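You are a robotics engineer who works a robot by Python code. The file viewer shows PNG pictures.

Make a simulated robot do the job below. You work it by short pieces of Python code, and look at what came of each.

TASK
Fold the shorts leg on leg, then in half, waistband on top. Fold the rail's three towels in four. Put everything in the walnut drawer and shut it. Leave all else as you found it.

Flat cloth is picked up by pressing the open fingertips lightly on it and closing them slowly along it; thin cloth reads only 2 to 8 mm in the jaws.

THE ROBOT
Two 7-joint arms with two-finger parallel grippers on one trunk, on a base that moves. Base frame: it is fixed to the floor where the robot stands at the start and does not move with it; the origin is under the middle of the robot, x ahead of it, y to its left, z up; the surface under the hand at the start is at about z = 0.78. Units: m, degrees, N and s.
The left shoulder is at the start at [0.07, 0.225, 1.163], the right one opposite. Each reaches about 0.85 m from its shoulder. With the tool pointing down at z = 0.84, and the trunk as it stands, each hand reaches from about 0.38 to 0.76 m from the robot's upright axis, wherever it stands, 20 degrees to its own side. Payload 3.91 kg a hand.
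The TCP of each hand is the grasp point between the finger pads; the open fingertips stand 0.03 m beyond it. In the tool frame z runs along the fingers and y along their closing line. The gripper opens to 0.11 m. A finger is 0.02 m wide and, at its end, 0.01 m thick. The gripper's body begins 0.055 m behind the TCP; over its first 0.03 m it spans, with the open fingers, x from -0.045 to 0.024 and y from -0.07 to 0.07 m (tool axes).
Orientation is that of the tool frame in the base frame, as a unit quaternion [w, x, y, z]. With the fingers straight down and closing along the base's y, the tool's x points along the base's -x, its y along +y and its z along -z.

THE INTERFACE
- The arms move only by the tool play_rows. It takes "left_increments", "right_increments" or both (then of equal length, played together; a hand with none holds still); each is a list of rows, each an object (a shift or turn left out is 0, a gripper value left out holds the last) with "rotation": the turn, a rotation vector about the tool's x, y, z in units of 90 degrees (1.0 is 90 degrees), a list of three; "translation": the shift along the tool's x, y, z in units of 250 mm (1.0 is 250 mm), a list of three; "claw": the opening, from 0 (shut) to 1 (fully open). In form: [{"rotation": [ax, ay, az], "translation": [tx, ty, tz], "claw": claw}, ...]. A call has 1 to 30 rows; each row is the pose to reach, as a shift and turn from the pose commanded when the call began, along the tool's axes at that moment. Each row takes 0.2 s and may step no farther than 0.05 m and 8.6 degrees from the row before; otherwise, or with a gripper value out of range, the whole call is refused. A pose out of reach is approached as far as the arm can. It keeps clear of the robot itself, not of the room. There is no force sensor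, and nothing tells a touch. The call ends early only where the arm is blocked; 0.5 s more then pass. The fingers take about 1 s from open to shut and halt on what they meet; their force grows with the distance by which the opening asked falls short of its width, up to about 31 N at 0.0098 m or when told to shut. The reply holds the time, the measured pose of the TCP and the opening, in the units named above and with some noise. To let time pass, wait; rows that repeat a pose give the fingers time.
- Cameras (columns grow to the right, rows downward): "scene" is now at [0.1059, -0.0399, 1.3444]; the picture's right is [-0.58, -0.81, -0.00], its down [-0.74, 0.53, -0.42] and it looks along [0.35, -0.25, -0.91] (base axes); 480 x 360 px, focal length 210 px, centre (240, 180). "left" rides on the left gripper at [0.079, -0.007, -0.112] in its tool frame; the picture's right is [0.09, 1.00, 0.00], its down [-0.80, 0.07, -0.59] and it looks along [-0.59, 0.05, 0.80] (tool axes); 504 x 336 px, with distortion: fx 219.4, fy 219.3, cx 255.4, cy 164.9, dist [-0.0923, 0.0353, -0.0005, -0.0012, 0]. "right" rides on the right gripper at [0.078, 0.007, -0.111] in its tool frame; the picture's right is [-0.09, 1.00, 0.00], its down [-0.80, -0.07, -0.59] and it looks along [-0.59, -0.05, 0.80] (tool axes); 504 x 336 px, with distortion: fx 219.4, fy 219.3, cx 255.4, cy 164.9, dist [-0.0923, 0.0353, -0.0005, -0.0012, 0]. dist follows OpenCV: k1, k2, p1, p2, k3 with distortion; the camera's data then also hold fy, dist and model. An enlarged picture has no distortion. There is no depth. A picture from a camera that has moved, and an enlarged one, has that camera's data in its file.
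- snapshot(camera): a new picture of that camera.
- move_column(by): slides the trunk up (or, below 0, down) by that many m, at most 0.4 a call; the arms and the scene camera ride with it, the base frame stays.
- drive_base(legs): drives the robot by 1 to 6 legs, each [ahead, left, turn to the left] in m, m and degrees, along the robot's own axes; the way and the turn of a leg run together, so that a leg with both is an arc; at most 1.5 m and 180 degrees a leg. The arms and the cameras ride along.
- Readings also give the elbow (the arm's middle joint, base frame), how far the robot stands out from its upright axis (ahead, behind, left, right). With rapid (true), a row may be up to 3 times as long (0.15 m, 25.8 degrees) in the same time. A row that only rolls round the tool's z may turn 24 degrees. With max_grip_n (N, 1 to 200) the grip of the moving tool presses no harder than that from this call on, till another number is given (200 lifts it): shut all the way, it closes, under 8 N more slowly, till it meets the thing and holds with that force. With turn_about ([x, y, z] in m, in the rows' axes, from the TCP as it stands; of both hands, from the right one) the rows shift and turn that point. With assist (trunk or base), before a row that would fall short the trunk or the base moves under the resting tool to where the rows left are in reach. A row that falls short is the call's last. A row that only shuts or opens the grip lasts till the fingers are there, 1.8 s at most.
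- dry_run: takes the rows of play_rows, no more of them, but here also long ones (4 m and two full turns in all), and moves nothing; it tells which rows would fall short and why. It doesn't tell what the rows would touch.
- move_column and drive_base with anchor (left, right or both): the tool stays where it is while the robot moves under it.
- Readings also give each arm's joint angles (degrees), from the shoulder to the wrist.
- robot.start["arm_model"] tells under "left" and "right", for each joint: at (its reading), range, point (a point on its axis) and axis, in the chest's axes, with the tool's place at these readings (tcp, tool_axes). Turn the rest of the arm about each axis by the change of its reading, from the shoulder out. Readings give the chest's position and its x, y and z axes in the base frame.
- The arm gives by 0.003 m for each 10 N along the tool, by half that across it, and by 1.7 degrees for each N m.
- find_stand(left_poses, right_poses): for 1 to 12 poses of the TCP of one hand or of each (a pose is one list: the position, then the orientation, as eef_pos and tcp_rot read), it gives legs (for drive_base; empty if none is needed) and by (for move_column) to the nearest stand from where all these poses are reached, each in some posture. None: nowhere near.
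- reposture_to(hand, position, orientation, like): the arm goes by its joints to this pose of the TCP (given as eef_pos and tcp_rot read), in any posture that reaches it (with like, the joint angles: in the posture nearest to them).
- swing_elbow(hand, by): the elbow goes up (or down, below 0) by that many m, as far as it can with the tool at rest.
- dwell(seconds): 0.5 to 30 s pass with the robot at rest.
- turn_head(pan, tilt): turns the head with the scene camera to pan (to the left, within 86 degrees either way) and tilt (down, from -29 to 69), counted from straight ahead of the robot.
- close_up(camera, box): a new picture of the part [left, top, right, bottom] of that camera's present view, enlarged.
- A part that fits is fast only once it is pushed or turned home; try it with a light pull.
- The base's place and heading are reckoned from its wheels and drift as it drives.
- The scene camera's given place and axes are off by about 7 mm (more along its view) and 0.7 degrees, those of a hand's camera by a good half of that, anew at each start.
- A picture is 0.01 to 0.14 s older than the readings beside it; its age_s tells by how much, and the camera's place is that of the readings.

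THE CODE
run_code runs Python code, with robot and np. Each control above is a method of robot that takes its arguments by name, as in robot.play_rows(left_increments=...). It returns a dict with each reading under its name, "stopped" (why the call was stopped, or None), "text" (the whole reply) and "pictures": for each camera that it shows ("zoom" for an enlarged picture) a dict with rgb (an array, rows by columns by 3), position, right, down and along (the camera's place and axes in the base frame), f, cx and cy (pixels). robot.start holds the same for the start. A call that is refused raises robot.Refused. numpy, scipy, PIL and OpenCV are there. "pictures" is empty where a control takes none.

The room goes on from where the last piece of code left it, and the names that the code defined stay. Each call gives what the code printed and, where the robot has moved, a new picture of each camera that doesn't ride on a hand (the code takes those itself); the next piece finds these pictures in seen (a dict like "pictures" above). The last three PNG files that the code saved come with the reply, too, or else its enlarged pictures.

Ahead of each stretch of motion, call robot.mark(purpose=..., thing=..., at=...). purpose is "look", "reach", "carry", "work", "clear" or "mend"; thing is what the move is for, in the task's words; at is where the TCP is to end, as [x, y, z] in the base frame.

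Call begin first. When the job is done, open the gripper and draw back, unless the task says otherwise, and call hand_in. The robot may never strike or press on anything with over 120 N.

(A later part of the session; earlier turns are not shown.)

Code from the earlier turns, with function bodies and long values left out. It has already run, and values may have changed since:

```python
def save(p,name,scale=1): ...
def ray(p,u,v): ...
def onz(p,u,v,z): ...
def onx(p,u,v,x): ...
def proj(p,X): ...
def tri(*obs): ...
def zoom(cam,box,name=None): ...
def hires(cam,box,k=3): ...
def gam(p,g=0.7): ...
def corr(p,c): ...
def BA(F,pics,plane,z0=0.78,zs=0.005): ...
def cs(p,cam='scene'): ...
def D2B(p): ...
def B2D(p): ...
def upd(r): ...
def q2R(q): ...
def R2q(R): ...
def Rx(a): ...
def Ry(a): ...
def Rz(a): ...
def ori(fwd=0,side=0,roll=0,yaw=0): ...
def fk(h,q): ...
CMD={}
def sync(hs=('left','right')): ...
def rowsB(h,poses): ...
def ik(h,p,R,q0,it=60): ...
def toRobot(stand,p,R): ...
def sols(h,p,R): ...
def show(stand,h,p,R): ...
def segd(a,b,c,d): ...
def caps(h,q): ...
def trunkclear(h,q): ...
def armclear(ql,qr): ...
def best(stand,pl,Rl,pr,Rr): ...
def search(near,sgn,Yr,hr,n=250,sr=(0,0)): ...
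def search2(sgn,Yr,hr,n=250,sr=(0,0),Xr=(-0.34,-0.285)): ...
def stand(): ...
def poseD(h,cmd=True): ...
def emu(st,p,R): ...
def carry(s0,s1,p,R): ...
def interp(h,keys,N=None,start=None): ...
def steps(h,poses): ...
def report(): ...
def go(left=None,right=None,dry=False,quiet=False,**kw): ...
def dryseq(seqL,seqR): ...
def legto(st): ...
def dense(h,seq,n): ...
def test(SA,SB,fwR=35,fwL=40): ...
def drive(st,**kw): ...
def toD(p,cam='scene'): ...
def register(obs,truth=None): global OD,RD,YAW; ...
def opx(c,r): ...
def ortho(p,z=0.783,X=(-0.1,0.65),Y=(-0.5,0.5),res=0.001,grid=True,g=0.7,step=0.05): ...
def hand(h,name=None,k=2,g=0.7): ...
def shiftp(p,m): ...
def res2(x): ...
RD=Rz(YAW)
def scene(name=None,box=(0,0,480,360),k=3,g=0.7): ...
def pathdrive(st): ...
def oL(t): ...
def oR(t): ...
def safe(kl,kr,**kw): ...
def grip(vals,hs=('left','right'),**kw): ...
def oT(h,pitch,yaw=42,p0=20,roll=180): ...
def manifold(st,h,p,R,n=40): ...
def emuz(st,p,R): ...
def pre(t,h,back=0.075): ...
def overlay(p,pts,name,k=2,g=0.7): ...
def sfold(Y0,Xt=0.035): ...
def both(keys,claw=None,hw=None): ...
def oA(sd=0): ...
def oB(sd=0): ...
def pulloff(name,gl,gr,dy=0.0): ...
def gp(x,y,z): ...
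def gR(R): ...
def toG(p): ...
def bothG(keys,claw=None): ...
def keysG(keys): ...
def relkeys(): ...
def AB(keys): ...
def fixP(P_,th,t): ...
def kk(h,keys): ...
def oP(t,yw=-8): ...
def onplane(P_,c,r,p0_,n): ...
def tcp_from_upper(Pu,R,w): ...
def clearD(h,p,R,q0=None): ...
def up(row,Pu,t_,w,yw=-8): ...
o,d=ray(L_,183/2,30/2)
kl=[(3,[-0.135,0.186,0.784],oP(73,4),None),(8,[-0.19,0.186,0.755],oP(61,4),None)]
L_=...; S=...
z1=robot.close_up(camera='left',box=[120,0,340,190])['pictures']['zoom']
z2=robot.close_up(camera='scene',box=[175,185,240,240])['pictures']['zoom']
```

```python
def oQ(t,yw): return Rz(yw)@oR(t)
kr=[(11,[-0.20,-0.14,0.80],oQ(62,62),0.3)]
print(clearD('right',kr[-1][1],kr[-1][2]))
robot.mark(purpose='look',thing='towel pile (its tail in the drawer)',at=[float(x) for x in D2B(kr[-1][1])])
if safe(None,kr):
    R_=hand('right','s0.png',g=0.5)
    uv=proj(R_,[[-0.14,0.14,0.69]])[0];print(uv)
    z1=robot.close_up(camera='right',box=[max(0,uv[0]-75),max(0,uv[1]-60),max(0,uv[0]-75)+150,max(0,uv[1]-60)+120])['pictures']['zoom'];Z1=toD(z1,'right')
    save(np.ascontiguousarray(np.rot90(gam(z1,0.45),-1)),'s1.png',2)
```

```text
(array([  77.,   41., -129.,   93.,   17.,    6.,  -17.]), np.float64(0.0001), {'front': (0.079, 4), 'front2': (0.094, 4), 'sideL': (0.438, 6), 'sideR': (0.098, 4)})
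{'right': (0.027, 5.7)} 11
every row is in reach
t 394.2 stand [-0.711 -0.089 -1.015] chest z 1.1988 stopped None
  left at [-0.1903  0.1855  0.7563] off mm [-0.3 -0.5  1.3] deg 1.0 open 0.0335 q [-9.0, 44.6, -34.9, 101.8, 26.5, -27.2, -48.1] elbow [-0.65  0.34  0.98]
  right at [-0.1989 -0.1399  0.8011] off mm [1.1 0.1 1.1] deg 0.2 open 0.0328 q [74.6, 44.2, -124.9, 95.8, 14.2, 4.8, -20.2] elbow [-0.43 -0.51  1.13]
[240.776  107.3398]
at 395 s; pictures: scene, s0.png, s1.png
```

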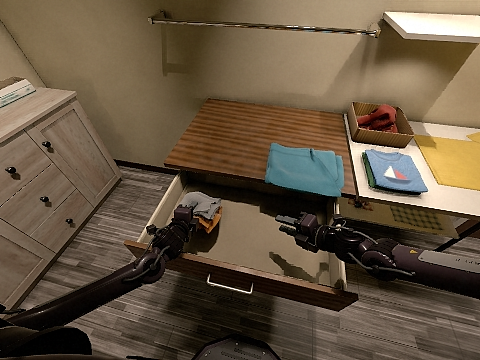

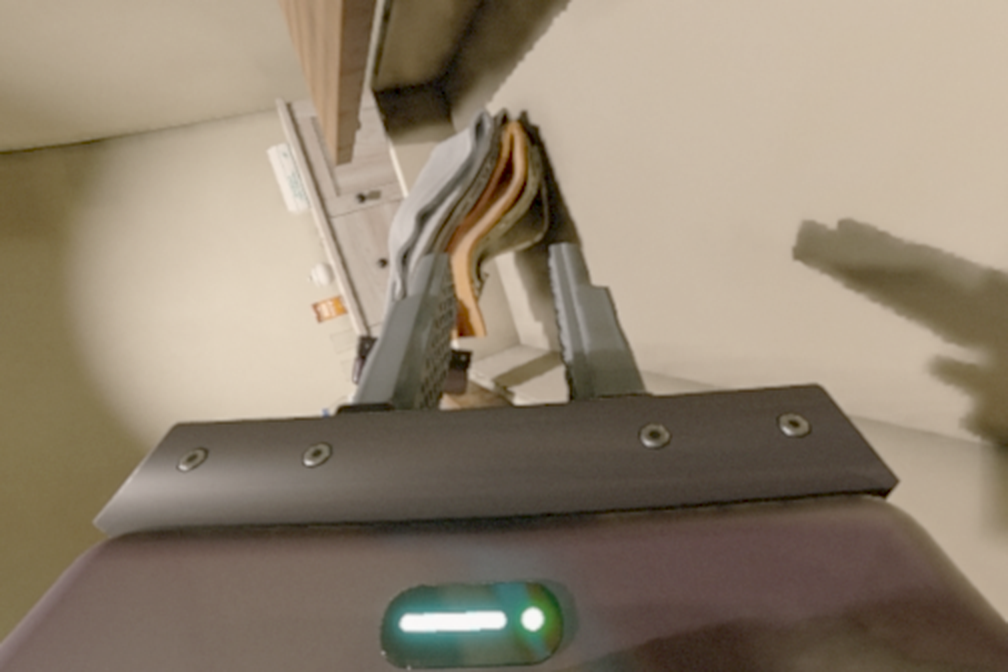

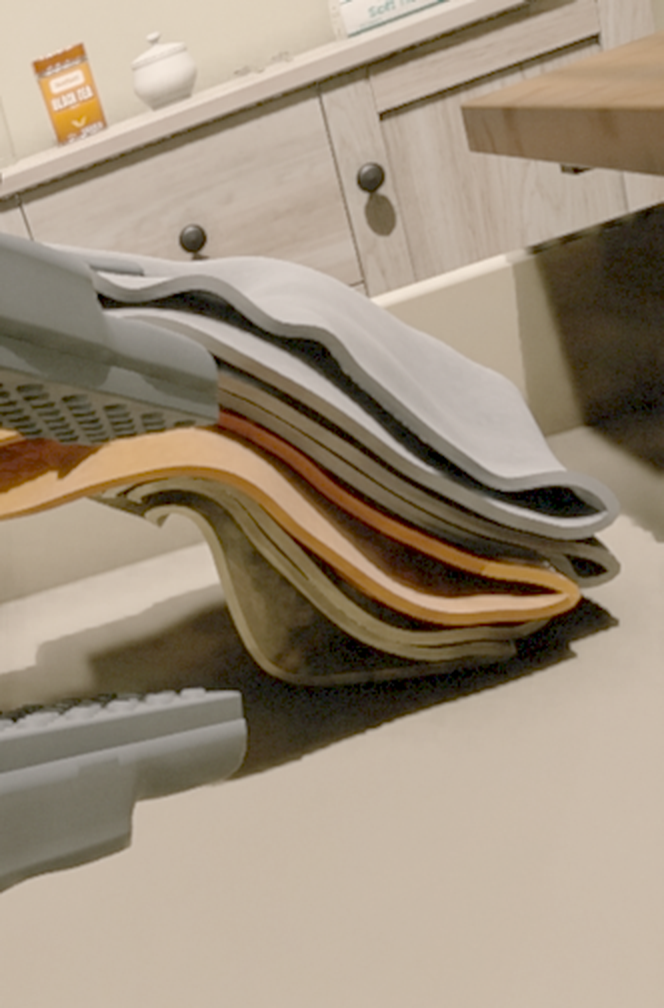

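```python
kl=[(5,[-0.220,0.186,0.727],oP(40,3),None),(10,[-0.222,0.186,0.684],oP(22,2),None)]
st_=interp('left',kl)
for p_,R_m,c_ in st_[1::2]: print(np.round(B2D(p_),3),clearD('left',B2D(p_),RD.T@R_m)[2])
go(kl,None,dry=True);
```

```text
[-0.202  0.186  0.746] {'front': (0.017, 4), 'front2': (0.034, 4), 'sideL': (0.086, 5), 'sideR': (0.465, 3)}
[-0.217  0.186  0.734] {'front': (0.004, 4), 'front2': (0.021, 4), 'sideL': (0.086, 5), 'sideR': (0.466, 3)}
[-0.221  0.186  0.719] {'front': (0.003, 4), 'front2': (0.02, 4), 'sideL': (0.08, 5), 'sideR': (0.465, 3)}
[-0.222  0.186  0.698] {'front': (0.008, 4), 'front2': (0.024, 4), 'sideL': (0.068, 5), 'sideR': (0.464, 3)}
[-0.222  0.186  0.684] {'front': (0.014, 4), 'front2': (0.03, 4), 'sideL': (0.064, 5), 'sideR': (0.464, 3)}
{'left': (0.01, 4.2)} 10
every row is in reach
at 397 s; pictures: scene
```

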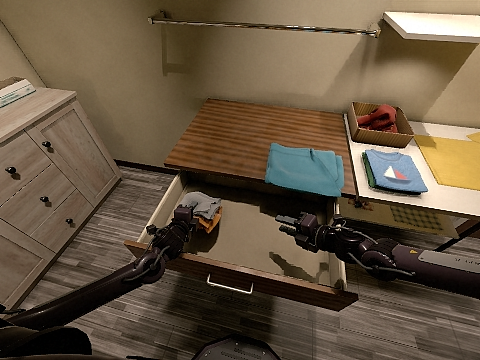

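```python
kl=[(5,[-0.211,0.186,0.729],oP(38,3),None),(10,[-0.219,0.186,0.683],oP(20,2),None)]
st_=interp('left',kl)
print([clearD('left',B2D(p_),RD.T@R_m)[2]['front'] for p_,R_m,c_ in st_])
robot.mark(purpose='carry',thing='towel pile (into the drawer)',at=[float(x) for x in D2B(kl[-1][1])])
def sideview(name,pt=(-0.17,0.14,0.67),w=170,h_=130):
    global R_,Z1
    R_=hand('right');uv=proj(R_,[pt])[0];l=float(np.clip(uv[0]-w/2,0,504-w));t=float(np.clip(uv[1]-h_/2,0,336-h_))
    z1=robot.close_up(camera='right',box=[l,t,l+w,t+h_])['pictures']['zoom'];Z1=toD(z1,'right')
    save(np.ascontiguousarray(np.rot90(gam(z1,0.5),-1)),name,2)
if safe(kl,None):
    sideview('s1.png',h_=170,w=200);S=scene('s0.png',box=[140,150,300,270],k=6,g=0.5);L_=hand('left','s2.png',g=0.5)
```

```text
[(0.026, 4), (0.021, 4), (0.017, 4), (0.014, 4), (0.012, 4), (0.011, 4), (0.011, 4), (0.013, 4), (0.016, 4), (0.018, 4)]
{'left': (0.011, 4.6)} 10
every row is in reach
t 399.2 stand [-0.711 -0.089 -1.015] chest z 1.1988 stopped None
  left at [-0.2186  0.1857  0.6864] off mm [ 0.4 -0.3  3.4] deg 1.5 open 0.033 q [1.6, 35.9, -17.8, 91.7, -41.2, -51.8, -21.0] elbow [-0.6   0.31  0.95]
  right at [-0.199  -0.14    0.8011] off mm [1.  0.  1.1] deg 0.2 open 0.0328 q [74.6, 44.2, -124.9, 95.9, 14.2, 4.8, -20.3] elbow [-0.43 -0.51  1.13]
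at 400 s; pictures: scene, s1.png, s0.png, s2.png
```

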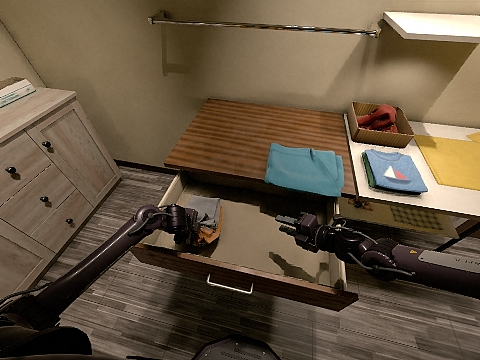

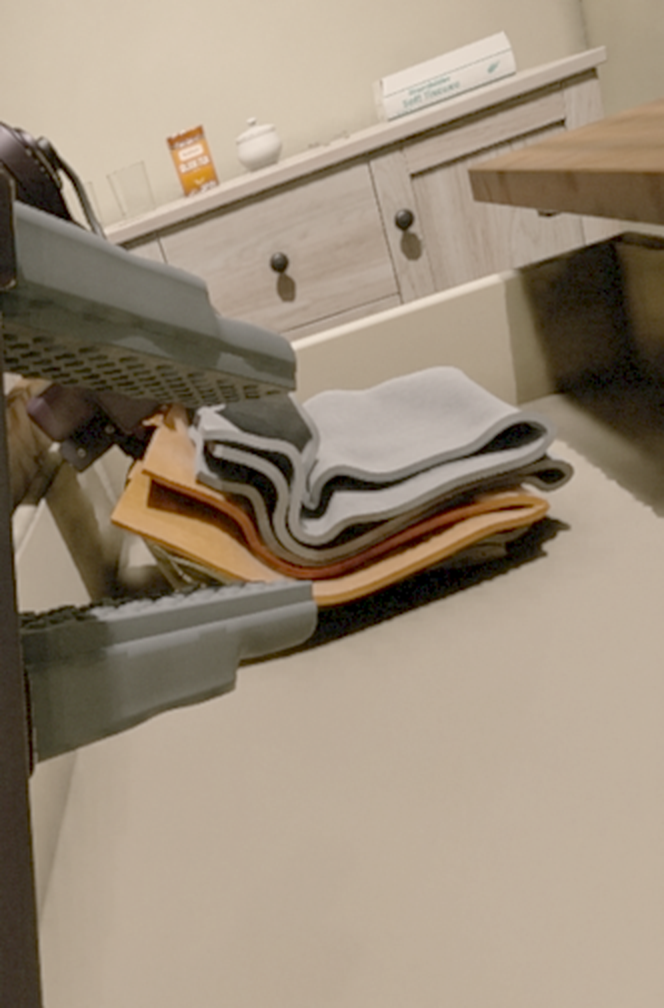

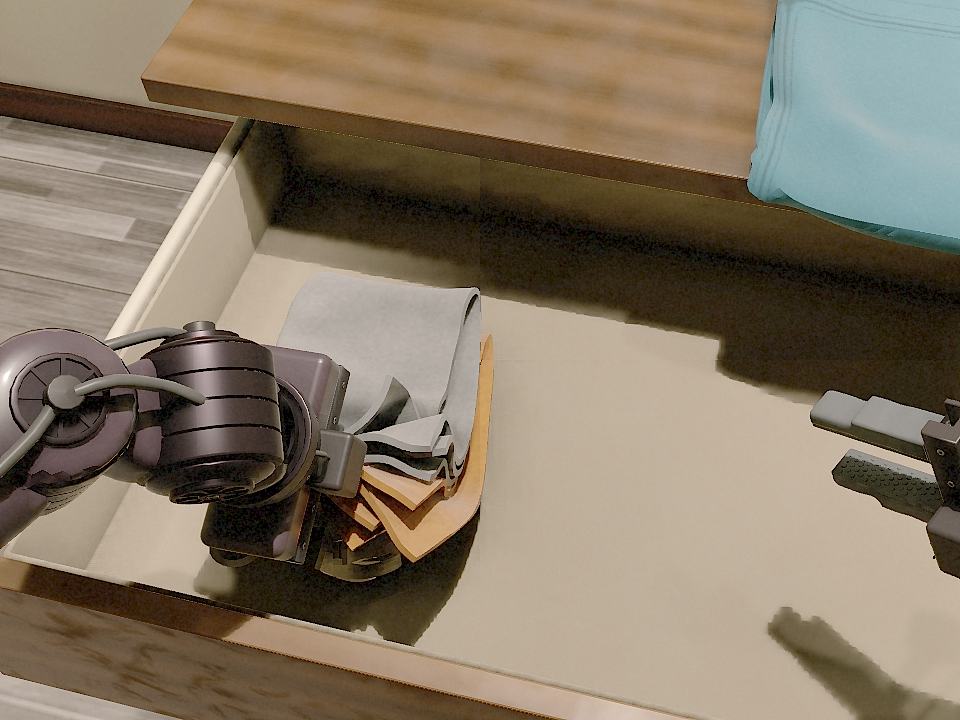

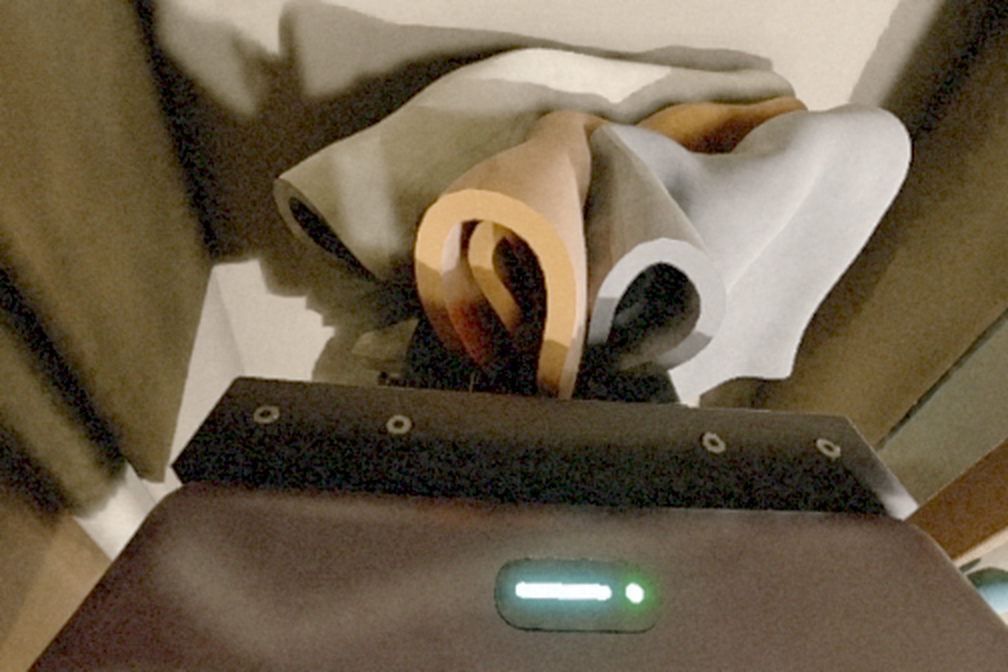

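```python
robot.mark(purpose='clear',thing='towel pile',at=[float(x) for x in D2B([-0.25,0.186,0.79])])
CMD['left'][2]=0.3
kl=[(3,[-0.221,0.186,0.700],oP(20,2),0.8),(7,[-0.238,0.186,0.745],oP(21,2),0.82),(10,[-0.252,0.184,0.795],oP(25,2),0.82)]
print([clearD('left',B2D(p_),RD.T@R_m)[2]['front'] for p_,R_m,c_ in interp('left',kl)])
if safe(kl,None):
    sideview('s1.png',h_=170,w=200);S=scene('s0.png',box=[140,150,300,270],k=6,g=0.5);L_=hand('left','s2.png',g=0.5)
```

```text
[(0.016, 4), (0.015, 4), (0.013, 4), (0.012, 4), (0.011, 4), (0.014, 4), (0.021, 4), (0.034, 4), (0.05, 4), (0.06, 4)]
{'left': (0.021, 1.3)} 10
every row is in reach
t 403.0 stand [-0.711 -0.089 -1.015] chest z 1.1992 stopped None
  left at [-0.2525  0.1837  0.7962] off mm [-0.5 -0.3  1.2] deg 0.3 open 0.0905 q [-5.6, 35.2, -0.8, 113.6, -67.8, -59.4, -2.1] elbow [-0.63  0.31  0.95]
  right at [-0.199  -0.1398  0.8011] off mm [1.  0.2 1.1] deg 0.2 open 0.0328 q [74.6, 44.1, -124.9, 95.8, 14.2, 4.8, -20.3] elbow [-0.43 -0.51  1.13]
at 403 s; pictures: scene, s1.png, s0.png, s2.png
```

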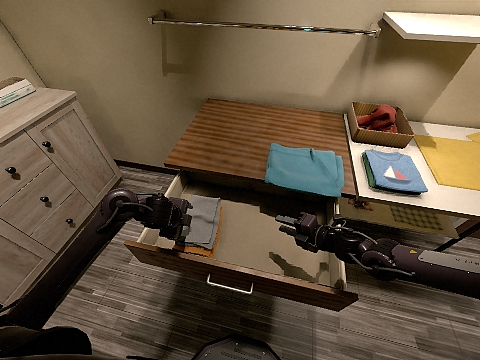

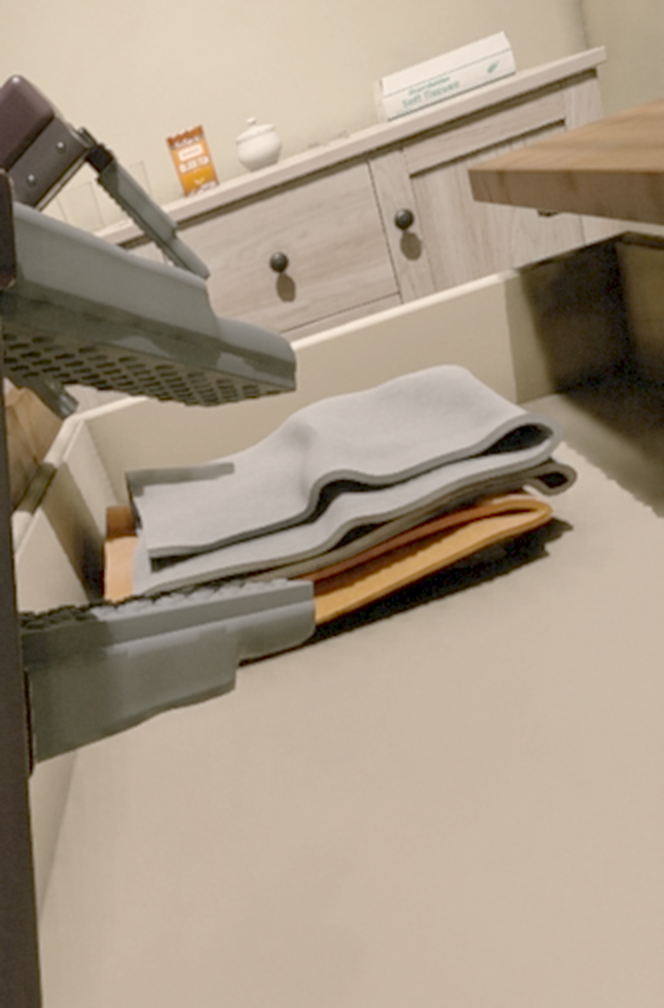

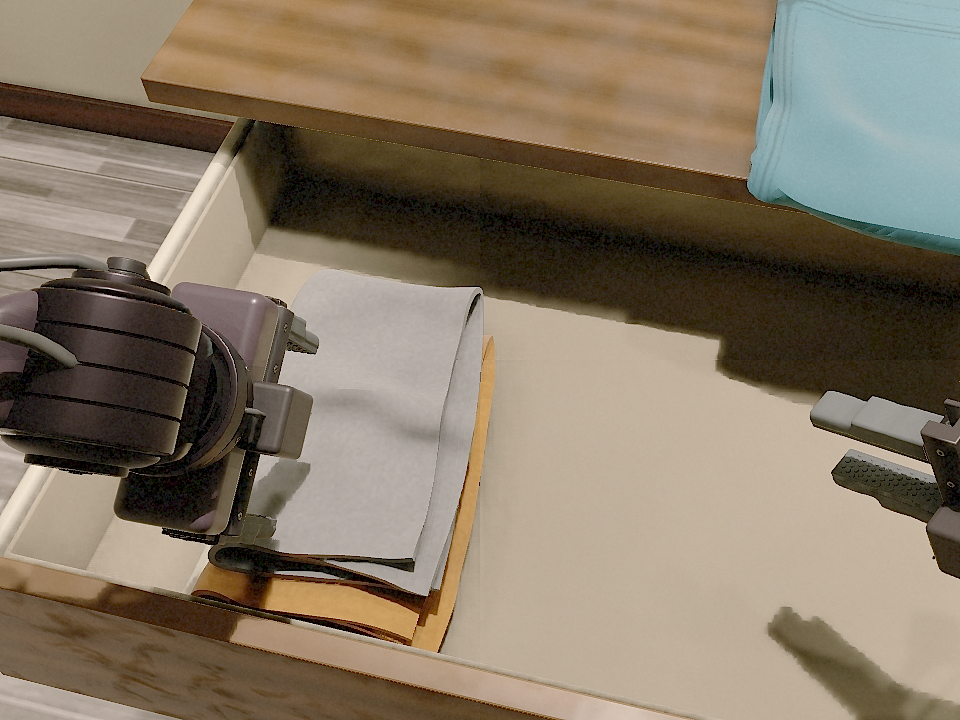

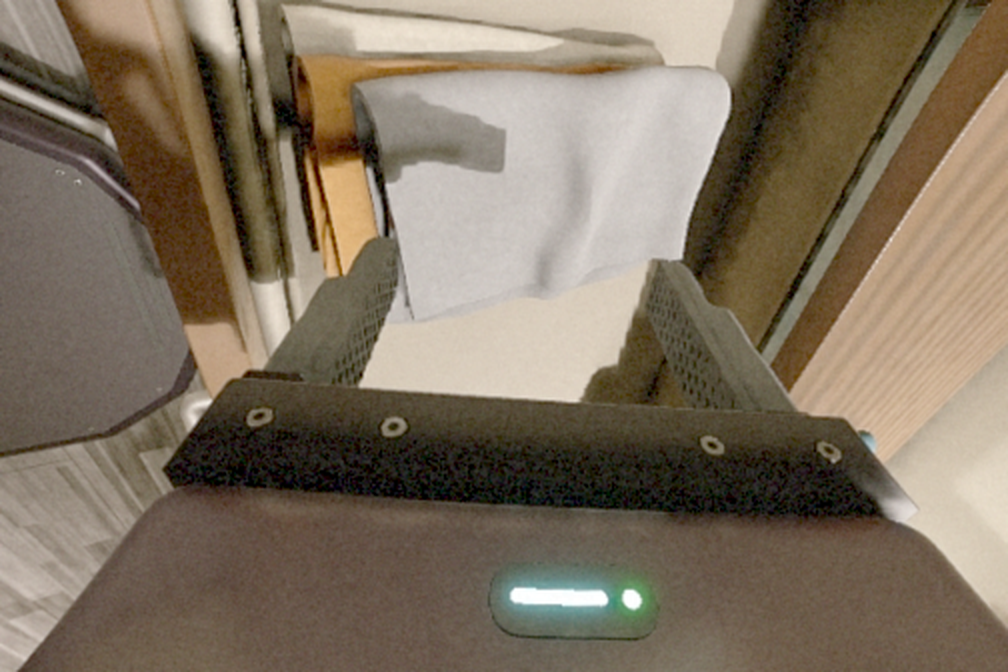

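```python
YL,YR=-0.085,-0.275
kl=[(5,[-0.215,0.10,0.84],oL(48),0.8),(14,[-0.115,YL,0.795],oL(80),0.8)]
kr=[(8,[-0.16,-0.25,0.81],oQ(72,22),0.6),(14,[-0.115,YR,0.795],oR(80),0.8)]
print(clearD('left',kl[-1][1],kl[-1][2]),clearD('right',kr[-1][1],kr[-1][2]))
robot.mark(purpose='reach',thing='shorts (folded edge)',at=[float(x) for x in D2B([0.0,YL,0.775])])
if safe(kl,kr):
    L_=hand('left','s1.png',g=0.5);R_=hand('right','s2.png',g=0.5);S=scene('s0.png',box=[170,120,390,280],k=5,g=0.55)
```

```text
(array([ 29.,   9., -80.,  66.,  59., -29., -52.]), np.float64(0.0001), {'front': (0.028, 2), 'front2': (0.026, 2), 'sideL': (0.257, 0), 'sideR': (0.209, 3)}) (array([  51.,   37., -112.,   80.,   57.,  -39.,  -21.]), np.float64(0.0001), {'front': (0.036, 2), 'front2': (0.038, 2), 'sideL': (0.559, 3), 'sideR': (0.031, 4)})
{'left': (0.03, 4.6), 'right': (0.018, 5.1)} 14
every row is in reach
t 406.9 stand [-0.711 -0.089 -1.015] chest z 1.2 stopped None
  left at [-0.1156 -0.0854  0.7972] off mm [-0.6 -0.4  2.2] deg 0.3 open 0.0885 q [24.8, 9.5, -75.0, 69.8, 59.0, -25.4, -57.6] elbow [-0.5   0.16  0.93]
  right at [-0.1145 -0.2761  0.7958] off mm [ 0.5 -1.1  0.8] deg 0.4 open 0.0877 q [50.7, 37.8, -113.2, 82.5, 59.1, -38.9, -23.5] elbow [-0.46 -0.49  1.04]
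at 407 s; pictures: scene, s1.png, s2.png, s0.png
```

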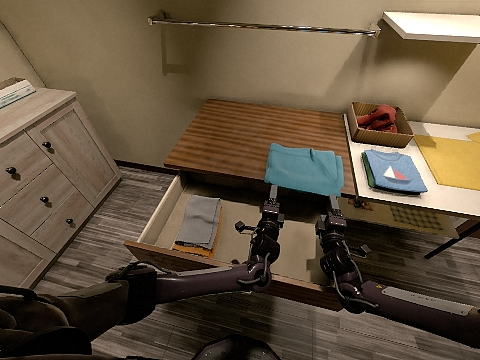

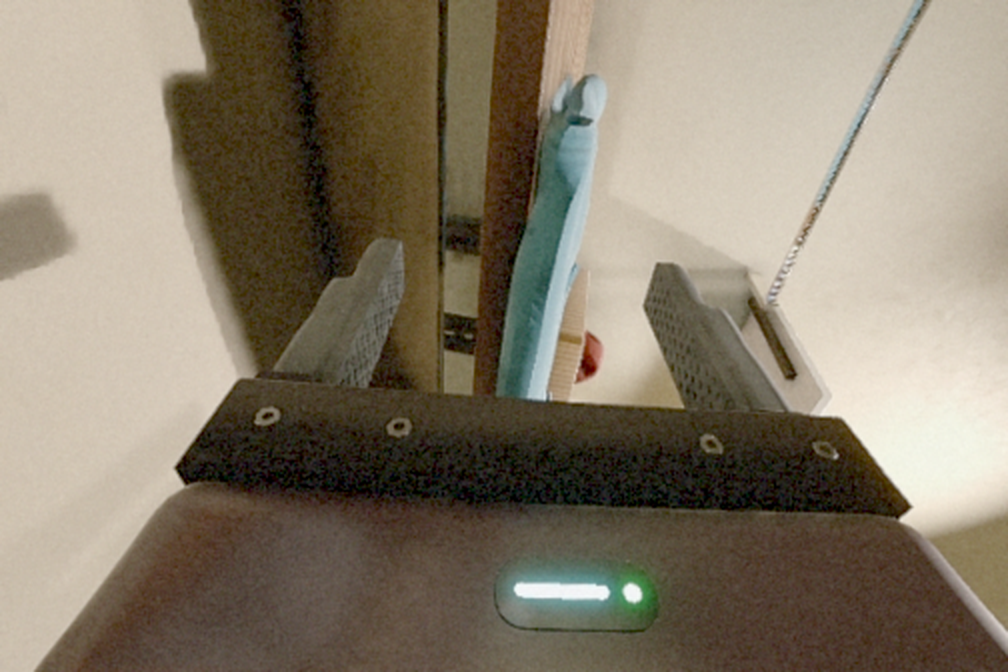

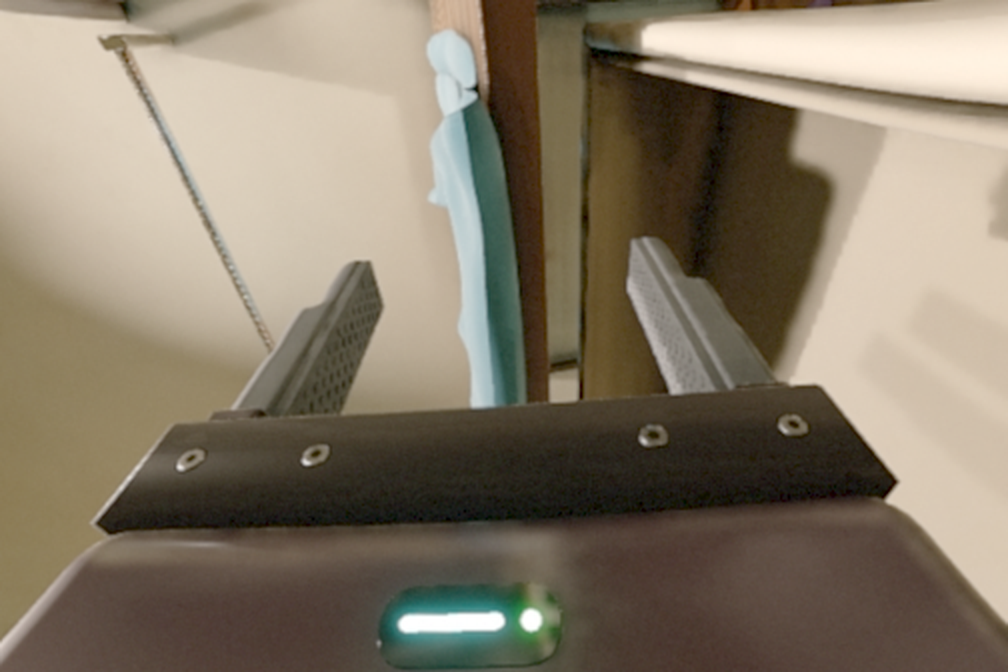

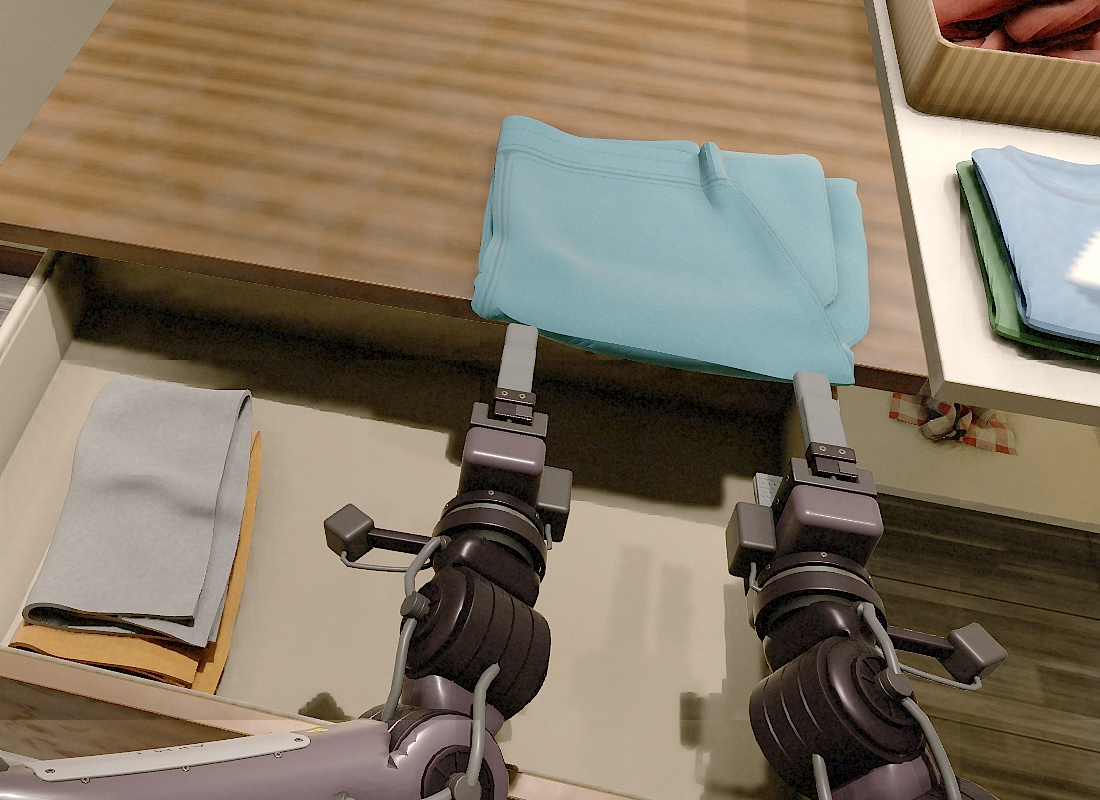

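```python
save(ortho(S,z=0.793,X=(-0.08,0.26),Y=(-0.4,0.02),res=0.0005,step=0.02),'s0.png')
def oH(h,t): return oL(t) if h=='left' else oR(t)
def upS(h,row,X_,z_,t_,w,Y_=None):
    Y_=Y_ if Y_ is not None else (YL if h=='left' else YR)
    return (row,tcp_from_upper([X_,Y_,z_],oH(h,t_),w),oH(h,t_),w/0.11)
for h in('left','right'):
    for a_ in((0.04,0.822,82,0.088),(0.04,0.792,82,0.054),(0.04,0.792,76,0.058),(0.0,0.792,76,0.054),(-0.002,0.794,74,0.014)):
        k_=upS(h,1,*a_);print(h,a_,np.round(k_[1],3),clearD(h,k_[1],k_[2]))
for c,r in((510,260),(575,240)): print('left cam',np.round(onplane(L_,c/2,r/2,[-0.025,0,0],np.array([1.,0,0])),3))
for c,r in((515,260),(457,240)): print('right cam',np.round(onplane(R_,c/2,r/2,[-0.025,0,0],np.array([1.,0,0])),3))
print('table edge top/bottom L',[np.round(onplane(L_,c/2,r/2,[0,0,0],np.array([1.,0,0])),3) for c,r in((547,20),(496,20),(480,280))])
print('table edge top/bottom R',[np.round(onplane(R_,c/2,r/2,[0,0,0],np.array([1.,0,0])),3) for c,r in((482,10),(537,10),(545,280))])
```

```text
left (0.04, 0.822, 82, 0.088) [ 0.004 -0.085  0.783] (array([ 41., -12., -68.,  19.,  43.,  -9., -37.]), np.float64(0.0001), {'front': (0.056, 1), 'front2': (0.07, 1), 'sideL': (0.308, 5), 'sideR': (0.205, 3)})
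left (0.04, 0.792, 82, 0.054) [ 0.007 -0.085  0.769] (array([ 43., -21., -25.,   9.,  34.,  20., -69.]), np.float64(0.0003), {'front': (0.074, 1), 'front2': (0.086, 1), 'sideL': (0.305, 5), 'sideR': (0.201, 3)})
left (0.04, 0.792, 76, 0.058) [ 0.004 -0.085  0.771] (array([ 40.,  -8., -67.,  27.,  38., -16., -39.]), np.float64(0.0001), {'front': (0.067, 1), 'front2': (0.08, 1), 'sideL': (0.307, 5), 'sideR': (0.203, 3)})
left (0.0, 0.792, 76, 0.054) [-0.036 -0.085  0.773] (array([ 34.,  -0., -69.,  45.,  43., -22., -45.]), np.float64(0.0), {'front': (0.04, 1), 'front2': (0.049, 1), 'sideL': (0.286, 0), 'sideR': (0.203, 3)})
left (-0.002, 0.794, 74, 0.014) [-0.033 -0.085  0.796] (array([ 34.,   3., -68.,  53.,  41., -27., -48.]), np.float64(0.0), {'front': (0.064, 1), 'front2': (0.073, 1), 'sideL': (0.276, 0), 'sideR': (0.211, 3)})
right (0.04, 0.822, 82, 0.088) [ 0.004 -0.275  0.783] (array([  52.,   21., -106.,   47.,   40.,  -28.,   -3.]), np.float64(0.0002), {'front': (0.071, 1), 'front2': (0.084, 1), 'sideL': (0.558, 3), 'sideR': (0.028, 4)})
right (0.04, 0.792, 82, 0.054) [ 0.007 -0.275  0.769] (array([  51.,   18., -106.,   41.,   40.,  -26.,   -2.]), np.float64(0.0), {'front': (0.065, 1), 'front2': (0.078, 1), 'sideL': (0.556, 3), 'sideR': (0.024, 4)})
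right (0.04, 0.792, 76, 0.058) [ 0.004 -0.275  0.771] (array([  53.,   23., -105.,   50.,   32.,  -29.,   -2.]), np.float64(0.0), {'front': (0.085, 1), 'front2': (0.097, 1), 'sideL': (0.557, 3), 'sideR': (0.025, 4)})
right (0.0, 0.792, 76, 0.054) [-0.036 -0.275  0.773] (array([  53.,   29., -107.,   62.,   38.,  -34.,   -7.]), np.float64(0.0), {'front': (0.062, 1), 'front2': (0.071, 1), 'sideL': (0.557, 3), 'sideR': (0.027, 4)})
right (-0.002, 0.794, 74, 0.014) [-0.033 -0.275  0.796] (array([  55.,   32., -105.,   69.,   33.,  -36.,   -7.]), np.float64(0.0), {'front': (0.088, 1), 'front2': (0.096, 1), 'sideL': (0.56, 3), 'sideR': (0.04, 4)})
left cam [-0.025 -0.112  0.776]
left cam [-0.025 -0.095  0.807]
right cam [-0.025 -0.25   0.777]
right cam [-0.025 -0.265  0.804]
table edge top/bottom L [array([ 0.   , -0.006,  0.779]), array([ 0.   , -0.009,  0.756]), array([-0.   , -0.142,  0.756])]
table edge top/bottom R [array([ 0.   , -0.357,  0.778]), array([ 0.   , -0.355,  0.754]), array([ 0.   , -0.22 ,  0.756])]
at 407 s; pictures: s0.png
```

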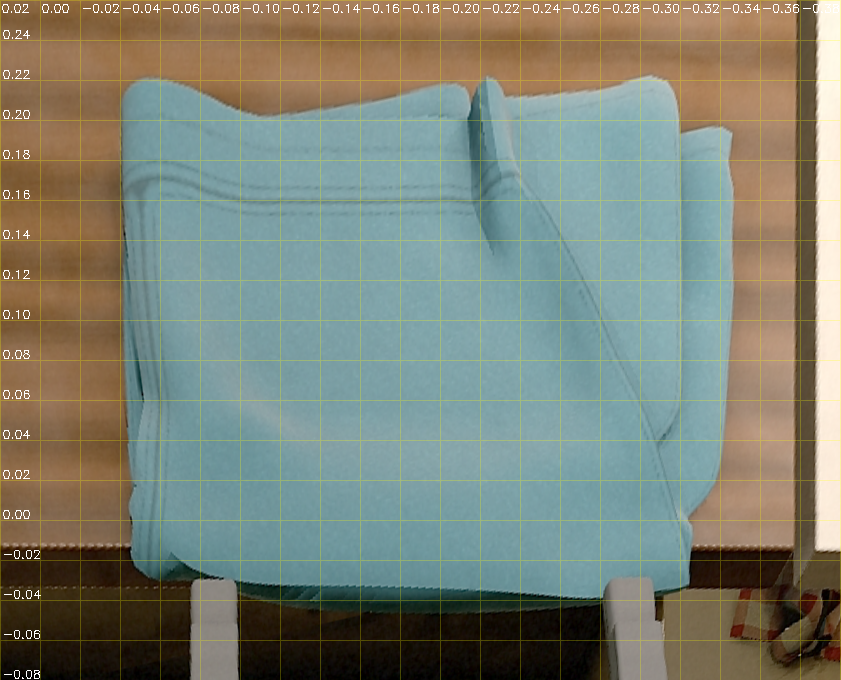

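```python
K={h:[upS(h,7,0.046,0.821,76,0.088),upS(h,10,0.046,0.7925,76,0.060),upS(h,17,0.002,0.7925,76,0.056)] for h in('left','right')}
go(K['left'],K['right'],dry=True);
```

```text
{'left': (0.023, 0.6), 'right': (0.023, 0.6)} 17
every row is in reach
at 407 s; pictures: scene
```

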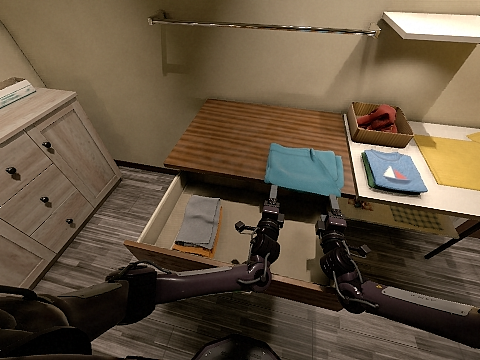

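```python
go(K['left'][:2],K['right'][:2])
robot.mark(purpose='work',thing='shorts (draw them over the table edge)',at=[float(x) for x in D2B(K['left'][2][1])])
go([(7,)+K['left'][2][1:]],[(7,)+K['right'][2][1:]])
L_=hand('left','s1.png',g=0.5);R_=hand('right','s2.png',g=0.5);S=scene('s0.png',box=[230,120,390,240],k=6,g=0.55)
```

```text
t 409.7 stand [-0.711 -0.089 -1.015] chest z 1.199 stopped None
  left at [ 0.0096 -0.0857  0.773 ] off mm [-0.  -0.7  2.4] deg 0.2 open 0.0595 q [38.4, -5.6, -65.3, 33.4, 38.9, -16.8, -42.9] elbow [-0.44  0.08  0.97]
  right at [ 0.0105 -0.2751  0.7717] off mm [ 0.8 -0.1  1.1] deg 0.1 open 0.0605 q [53.0, 24.5, -102.9, 53.7, 32.8, -29.3, -5.0] elbow [-0.42 -0.42  1.03]
t 412.0 stand [-0.711 -0.089 -1.015] chest z 1.1989 stopped None
  left at [-0.0344 -0.0853  0.7749] off mm [-0.6 -0.3  2.3] deg 0.4 open 0.0568 q [32.0, 1.5, -67.6, 50.1, 44.5, -22.1, -49.1] elbow [-0.47  0.12  0.95]
  right at [-0.0329 -0.2756  0.7735] off mm [ 1.  -0.6  0.9] deg 0.2 open 0.0558 q [52.6, 30.4, -106.4, 65.6, 39.2, -34.6, -9.3] elbow [-0.43 -0.45  1.03]
at 412 s; pictures: scene, s1.png, s2.png, s0.png
```

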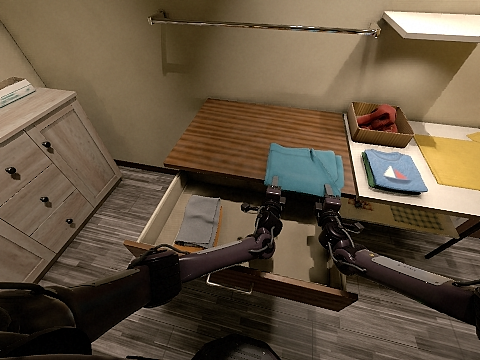

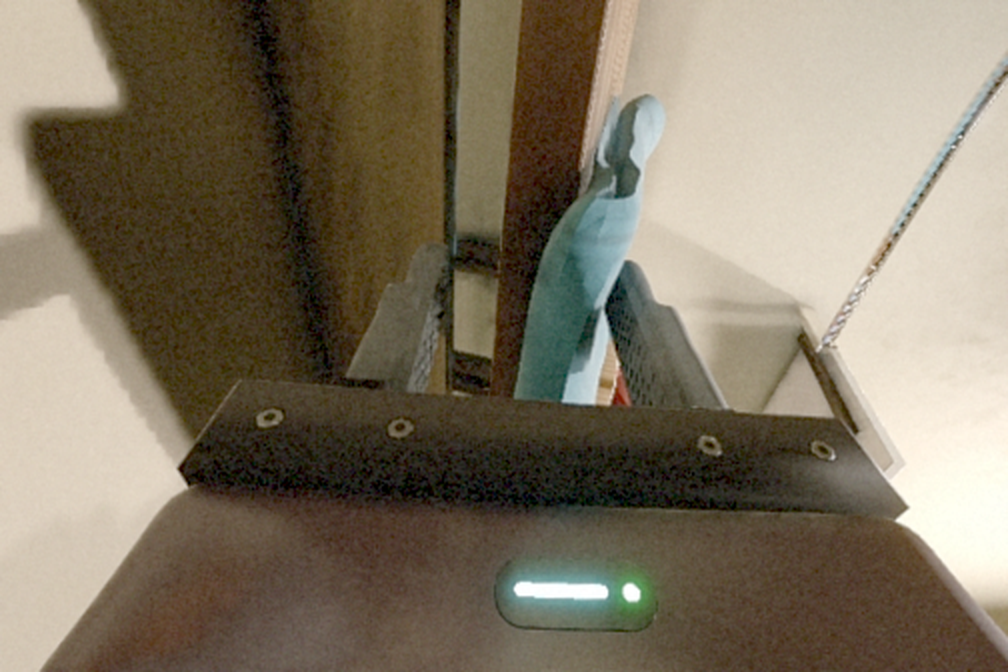

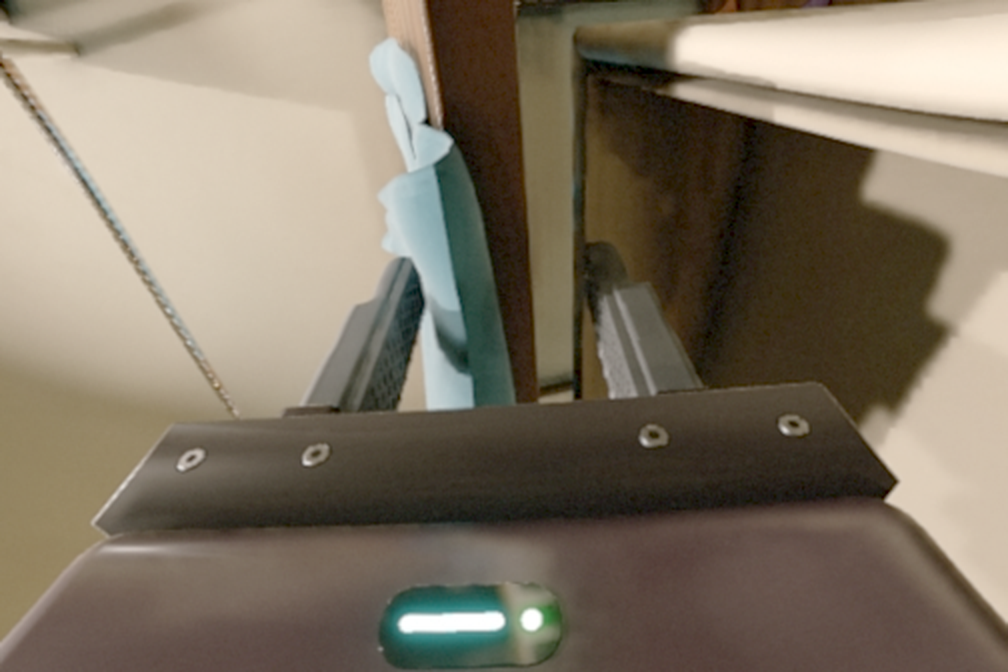

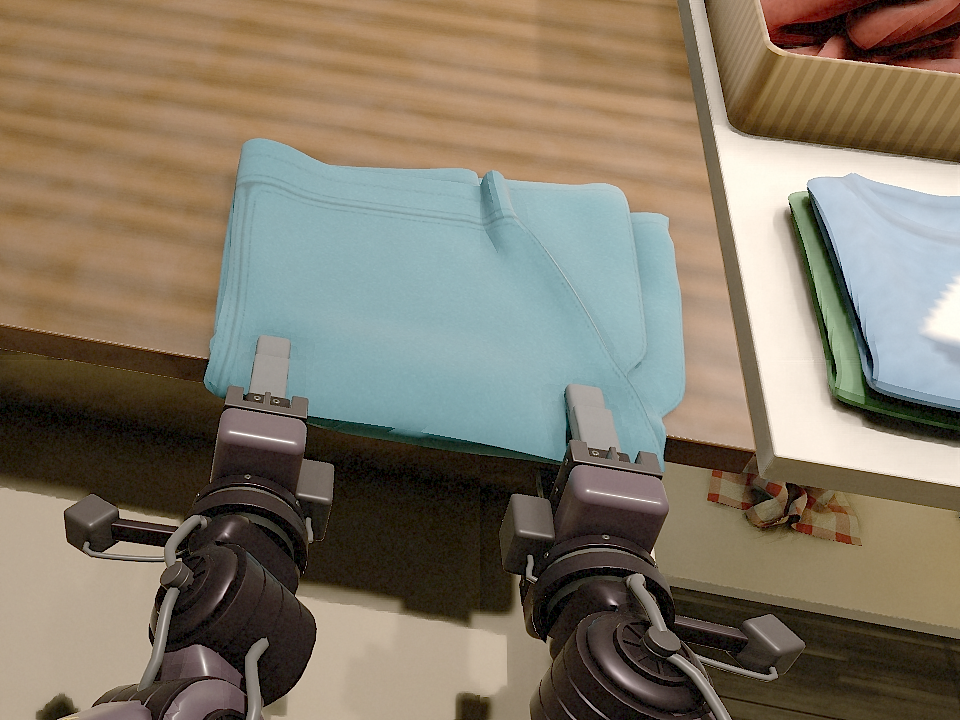

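```python
robot.mark(purpose='mend',thing='shorts (pin them more firmly)',at=[float(x) for x in D2B(upS('left',1,0.046,0.785,76,0.056)[1])])
K={h:[upS(h,2,0.004,0.816,76,0.082),upS(h,5,0.044,0.817,76,0.084),upS(h,8,0.046,0.785,76,0.057)] for h in('left','right')}
go(K['left'],K['right'])
L_=hand('left','s1.png',g=0.5);R_=hand('right','s2.png',g=0.5)
```

```text
t 414.0 stand [-0.711 -0.089 -1.015] chest z 1.1991 stopped None
  left at [ 0.0092 -0.0852  0.7689] off mm [-0.8 -0.2  4.3] deg 0.6 open 0.0573 q [38.5, -7.1, -64.6, 30.2, 39.1, -14.6, -42.6] elbow [-0.44  0.08  0.97]
  right at [ 0.0102 -0.2753  0.768 ] off mm [ 0.2 -0.3  3.4] deg 0.4 open 0.057 q [52.2, 23.5, -102.5, 51.7, 33.4, -28.3, -4.9] elbow [-0.42 -0.42  1.02]
at 414 s; pictures: scene, s1.png, s2.png
```

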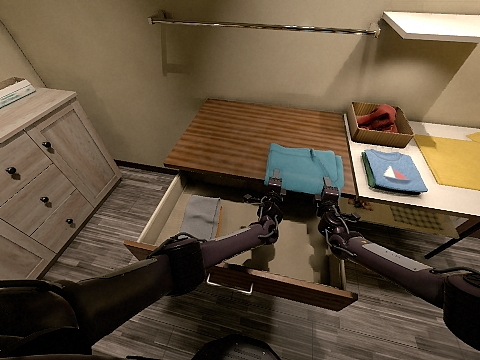

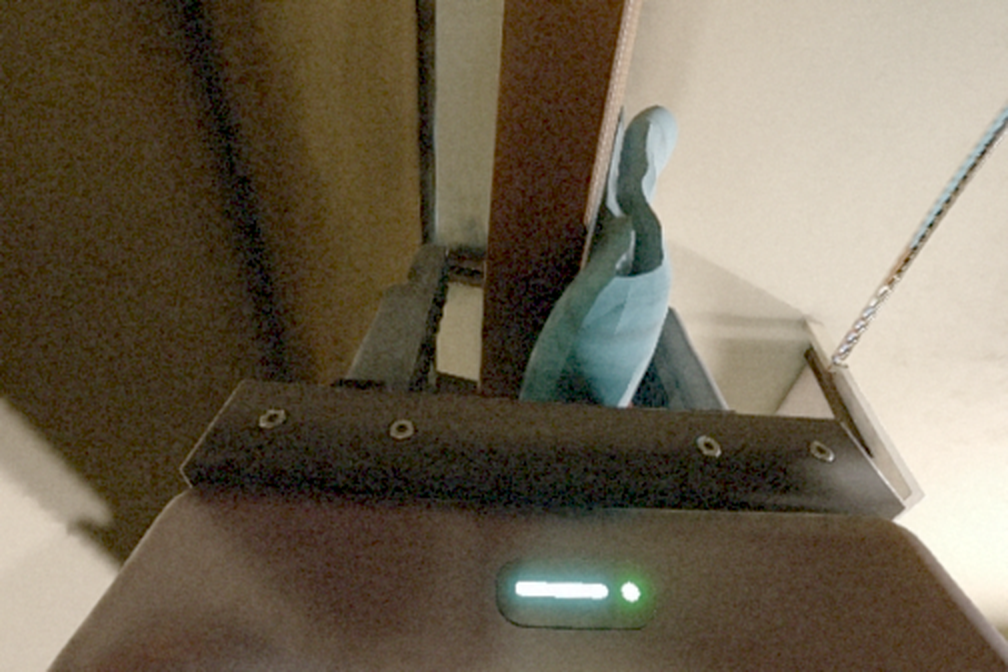

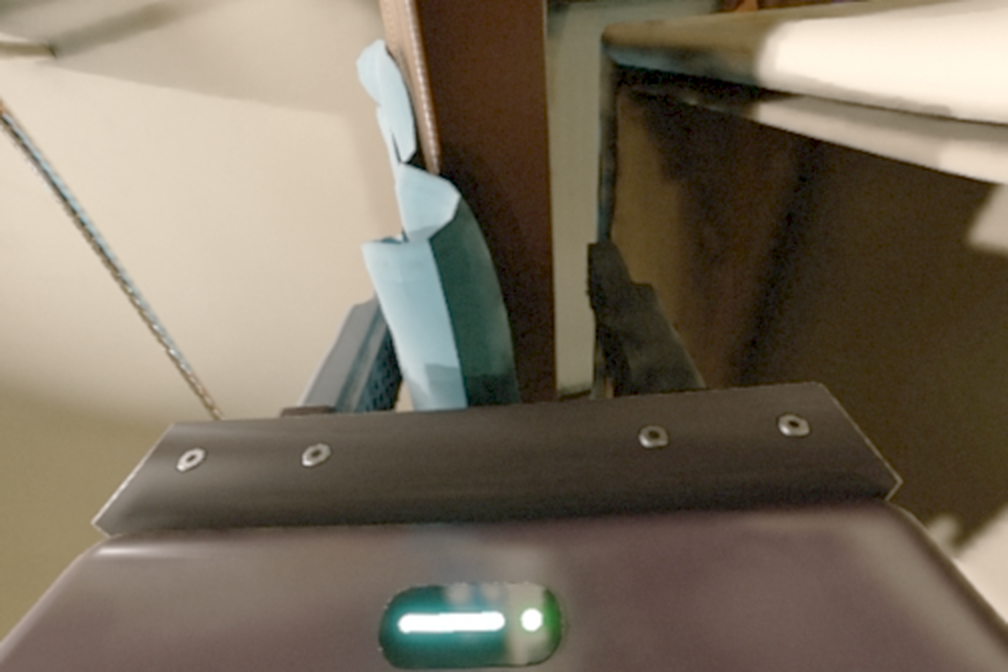

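```python
robot.mark(purpose='work',thing='shorts (draw them over the table edge)',at=[float(x) for x in D2B(upS('left',1,0.003,0.784,76,0.052)[1])])
go([upS('left',7,0.003,0.784,76,0.052)],[upS('right',7,0.003,0.784,76,0.052)])
L_=hand('left','s1.png',g=0.5);R_=hand('right','s2.png',g=0.5);S=scene('s0.png',box=[230,120,390,240],k=6,g=0.55)
```

```text
t 416.3 stand [-0.711 -0.089 -1.015] chest z 1.1986 stopped None
  left at [-0.033  -0.085   0.7709] off mm [-0.6  0.   4.9] deg 0.5 open 0.052 q [32.7, 0.9, -68.7, 48.0, 44.5, -21.8, -47.2] elbow [-0.46  0.12  0.95]
  right at [-0.031  -0.275   0.7686] off mm [1.4 0.  2.6] deg 0.3 open 0.056 q [51.9, 29.3, -106.0, 63.6, 39.3, -34.0, -9.2] elbow [-0.43 -0.45  1.03]
at 416 s; pictures: scene, s1.png, s2.png, s0.png
```

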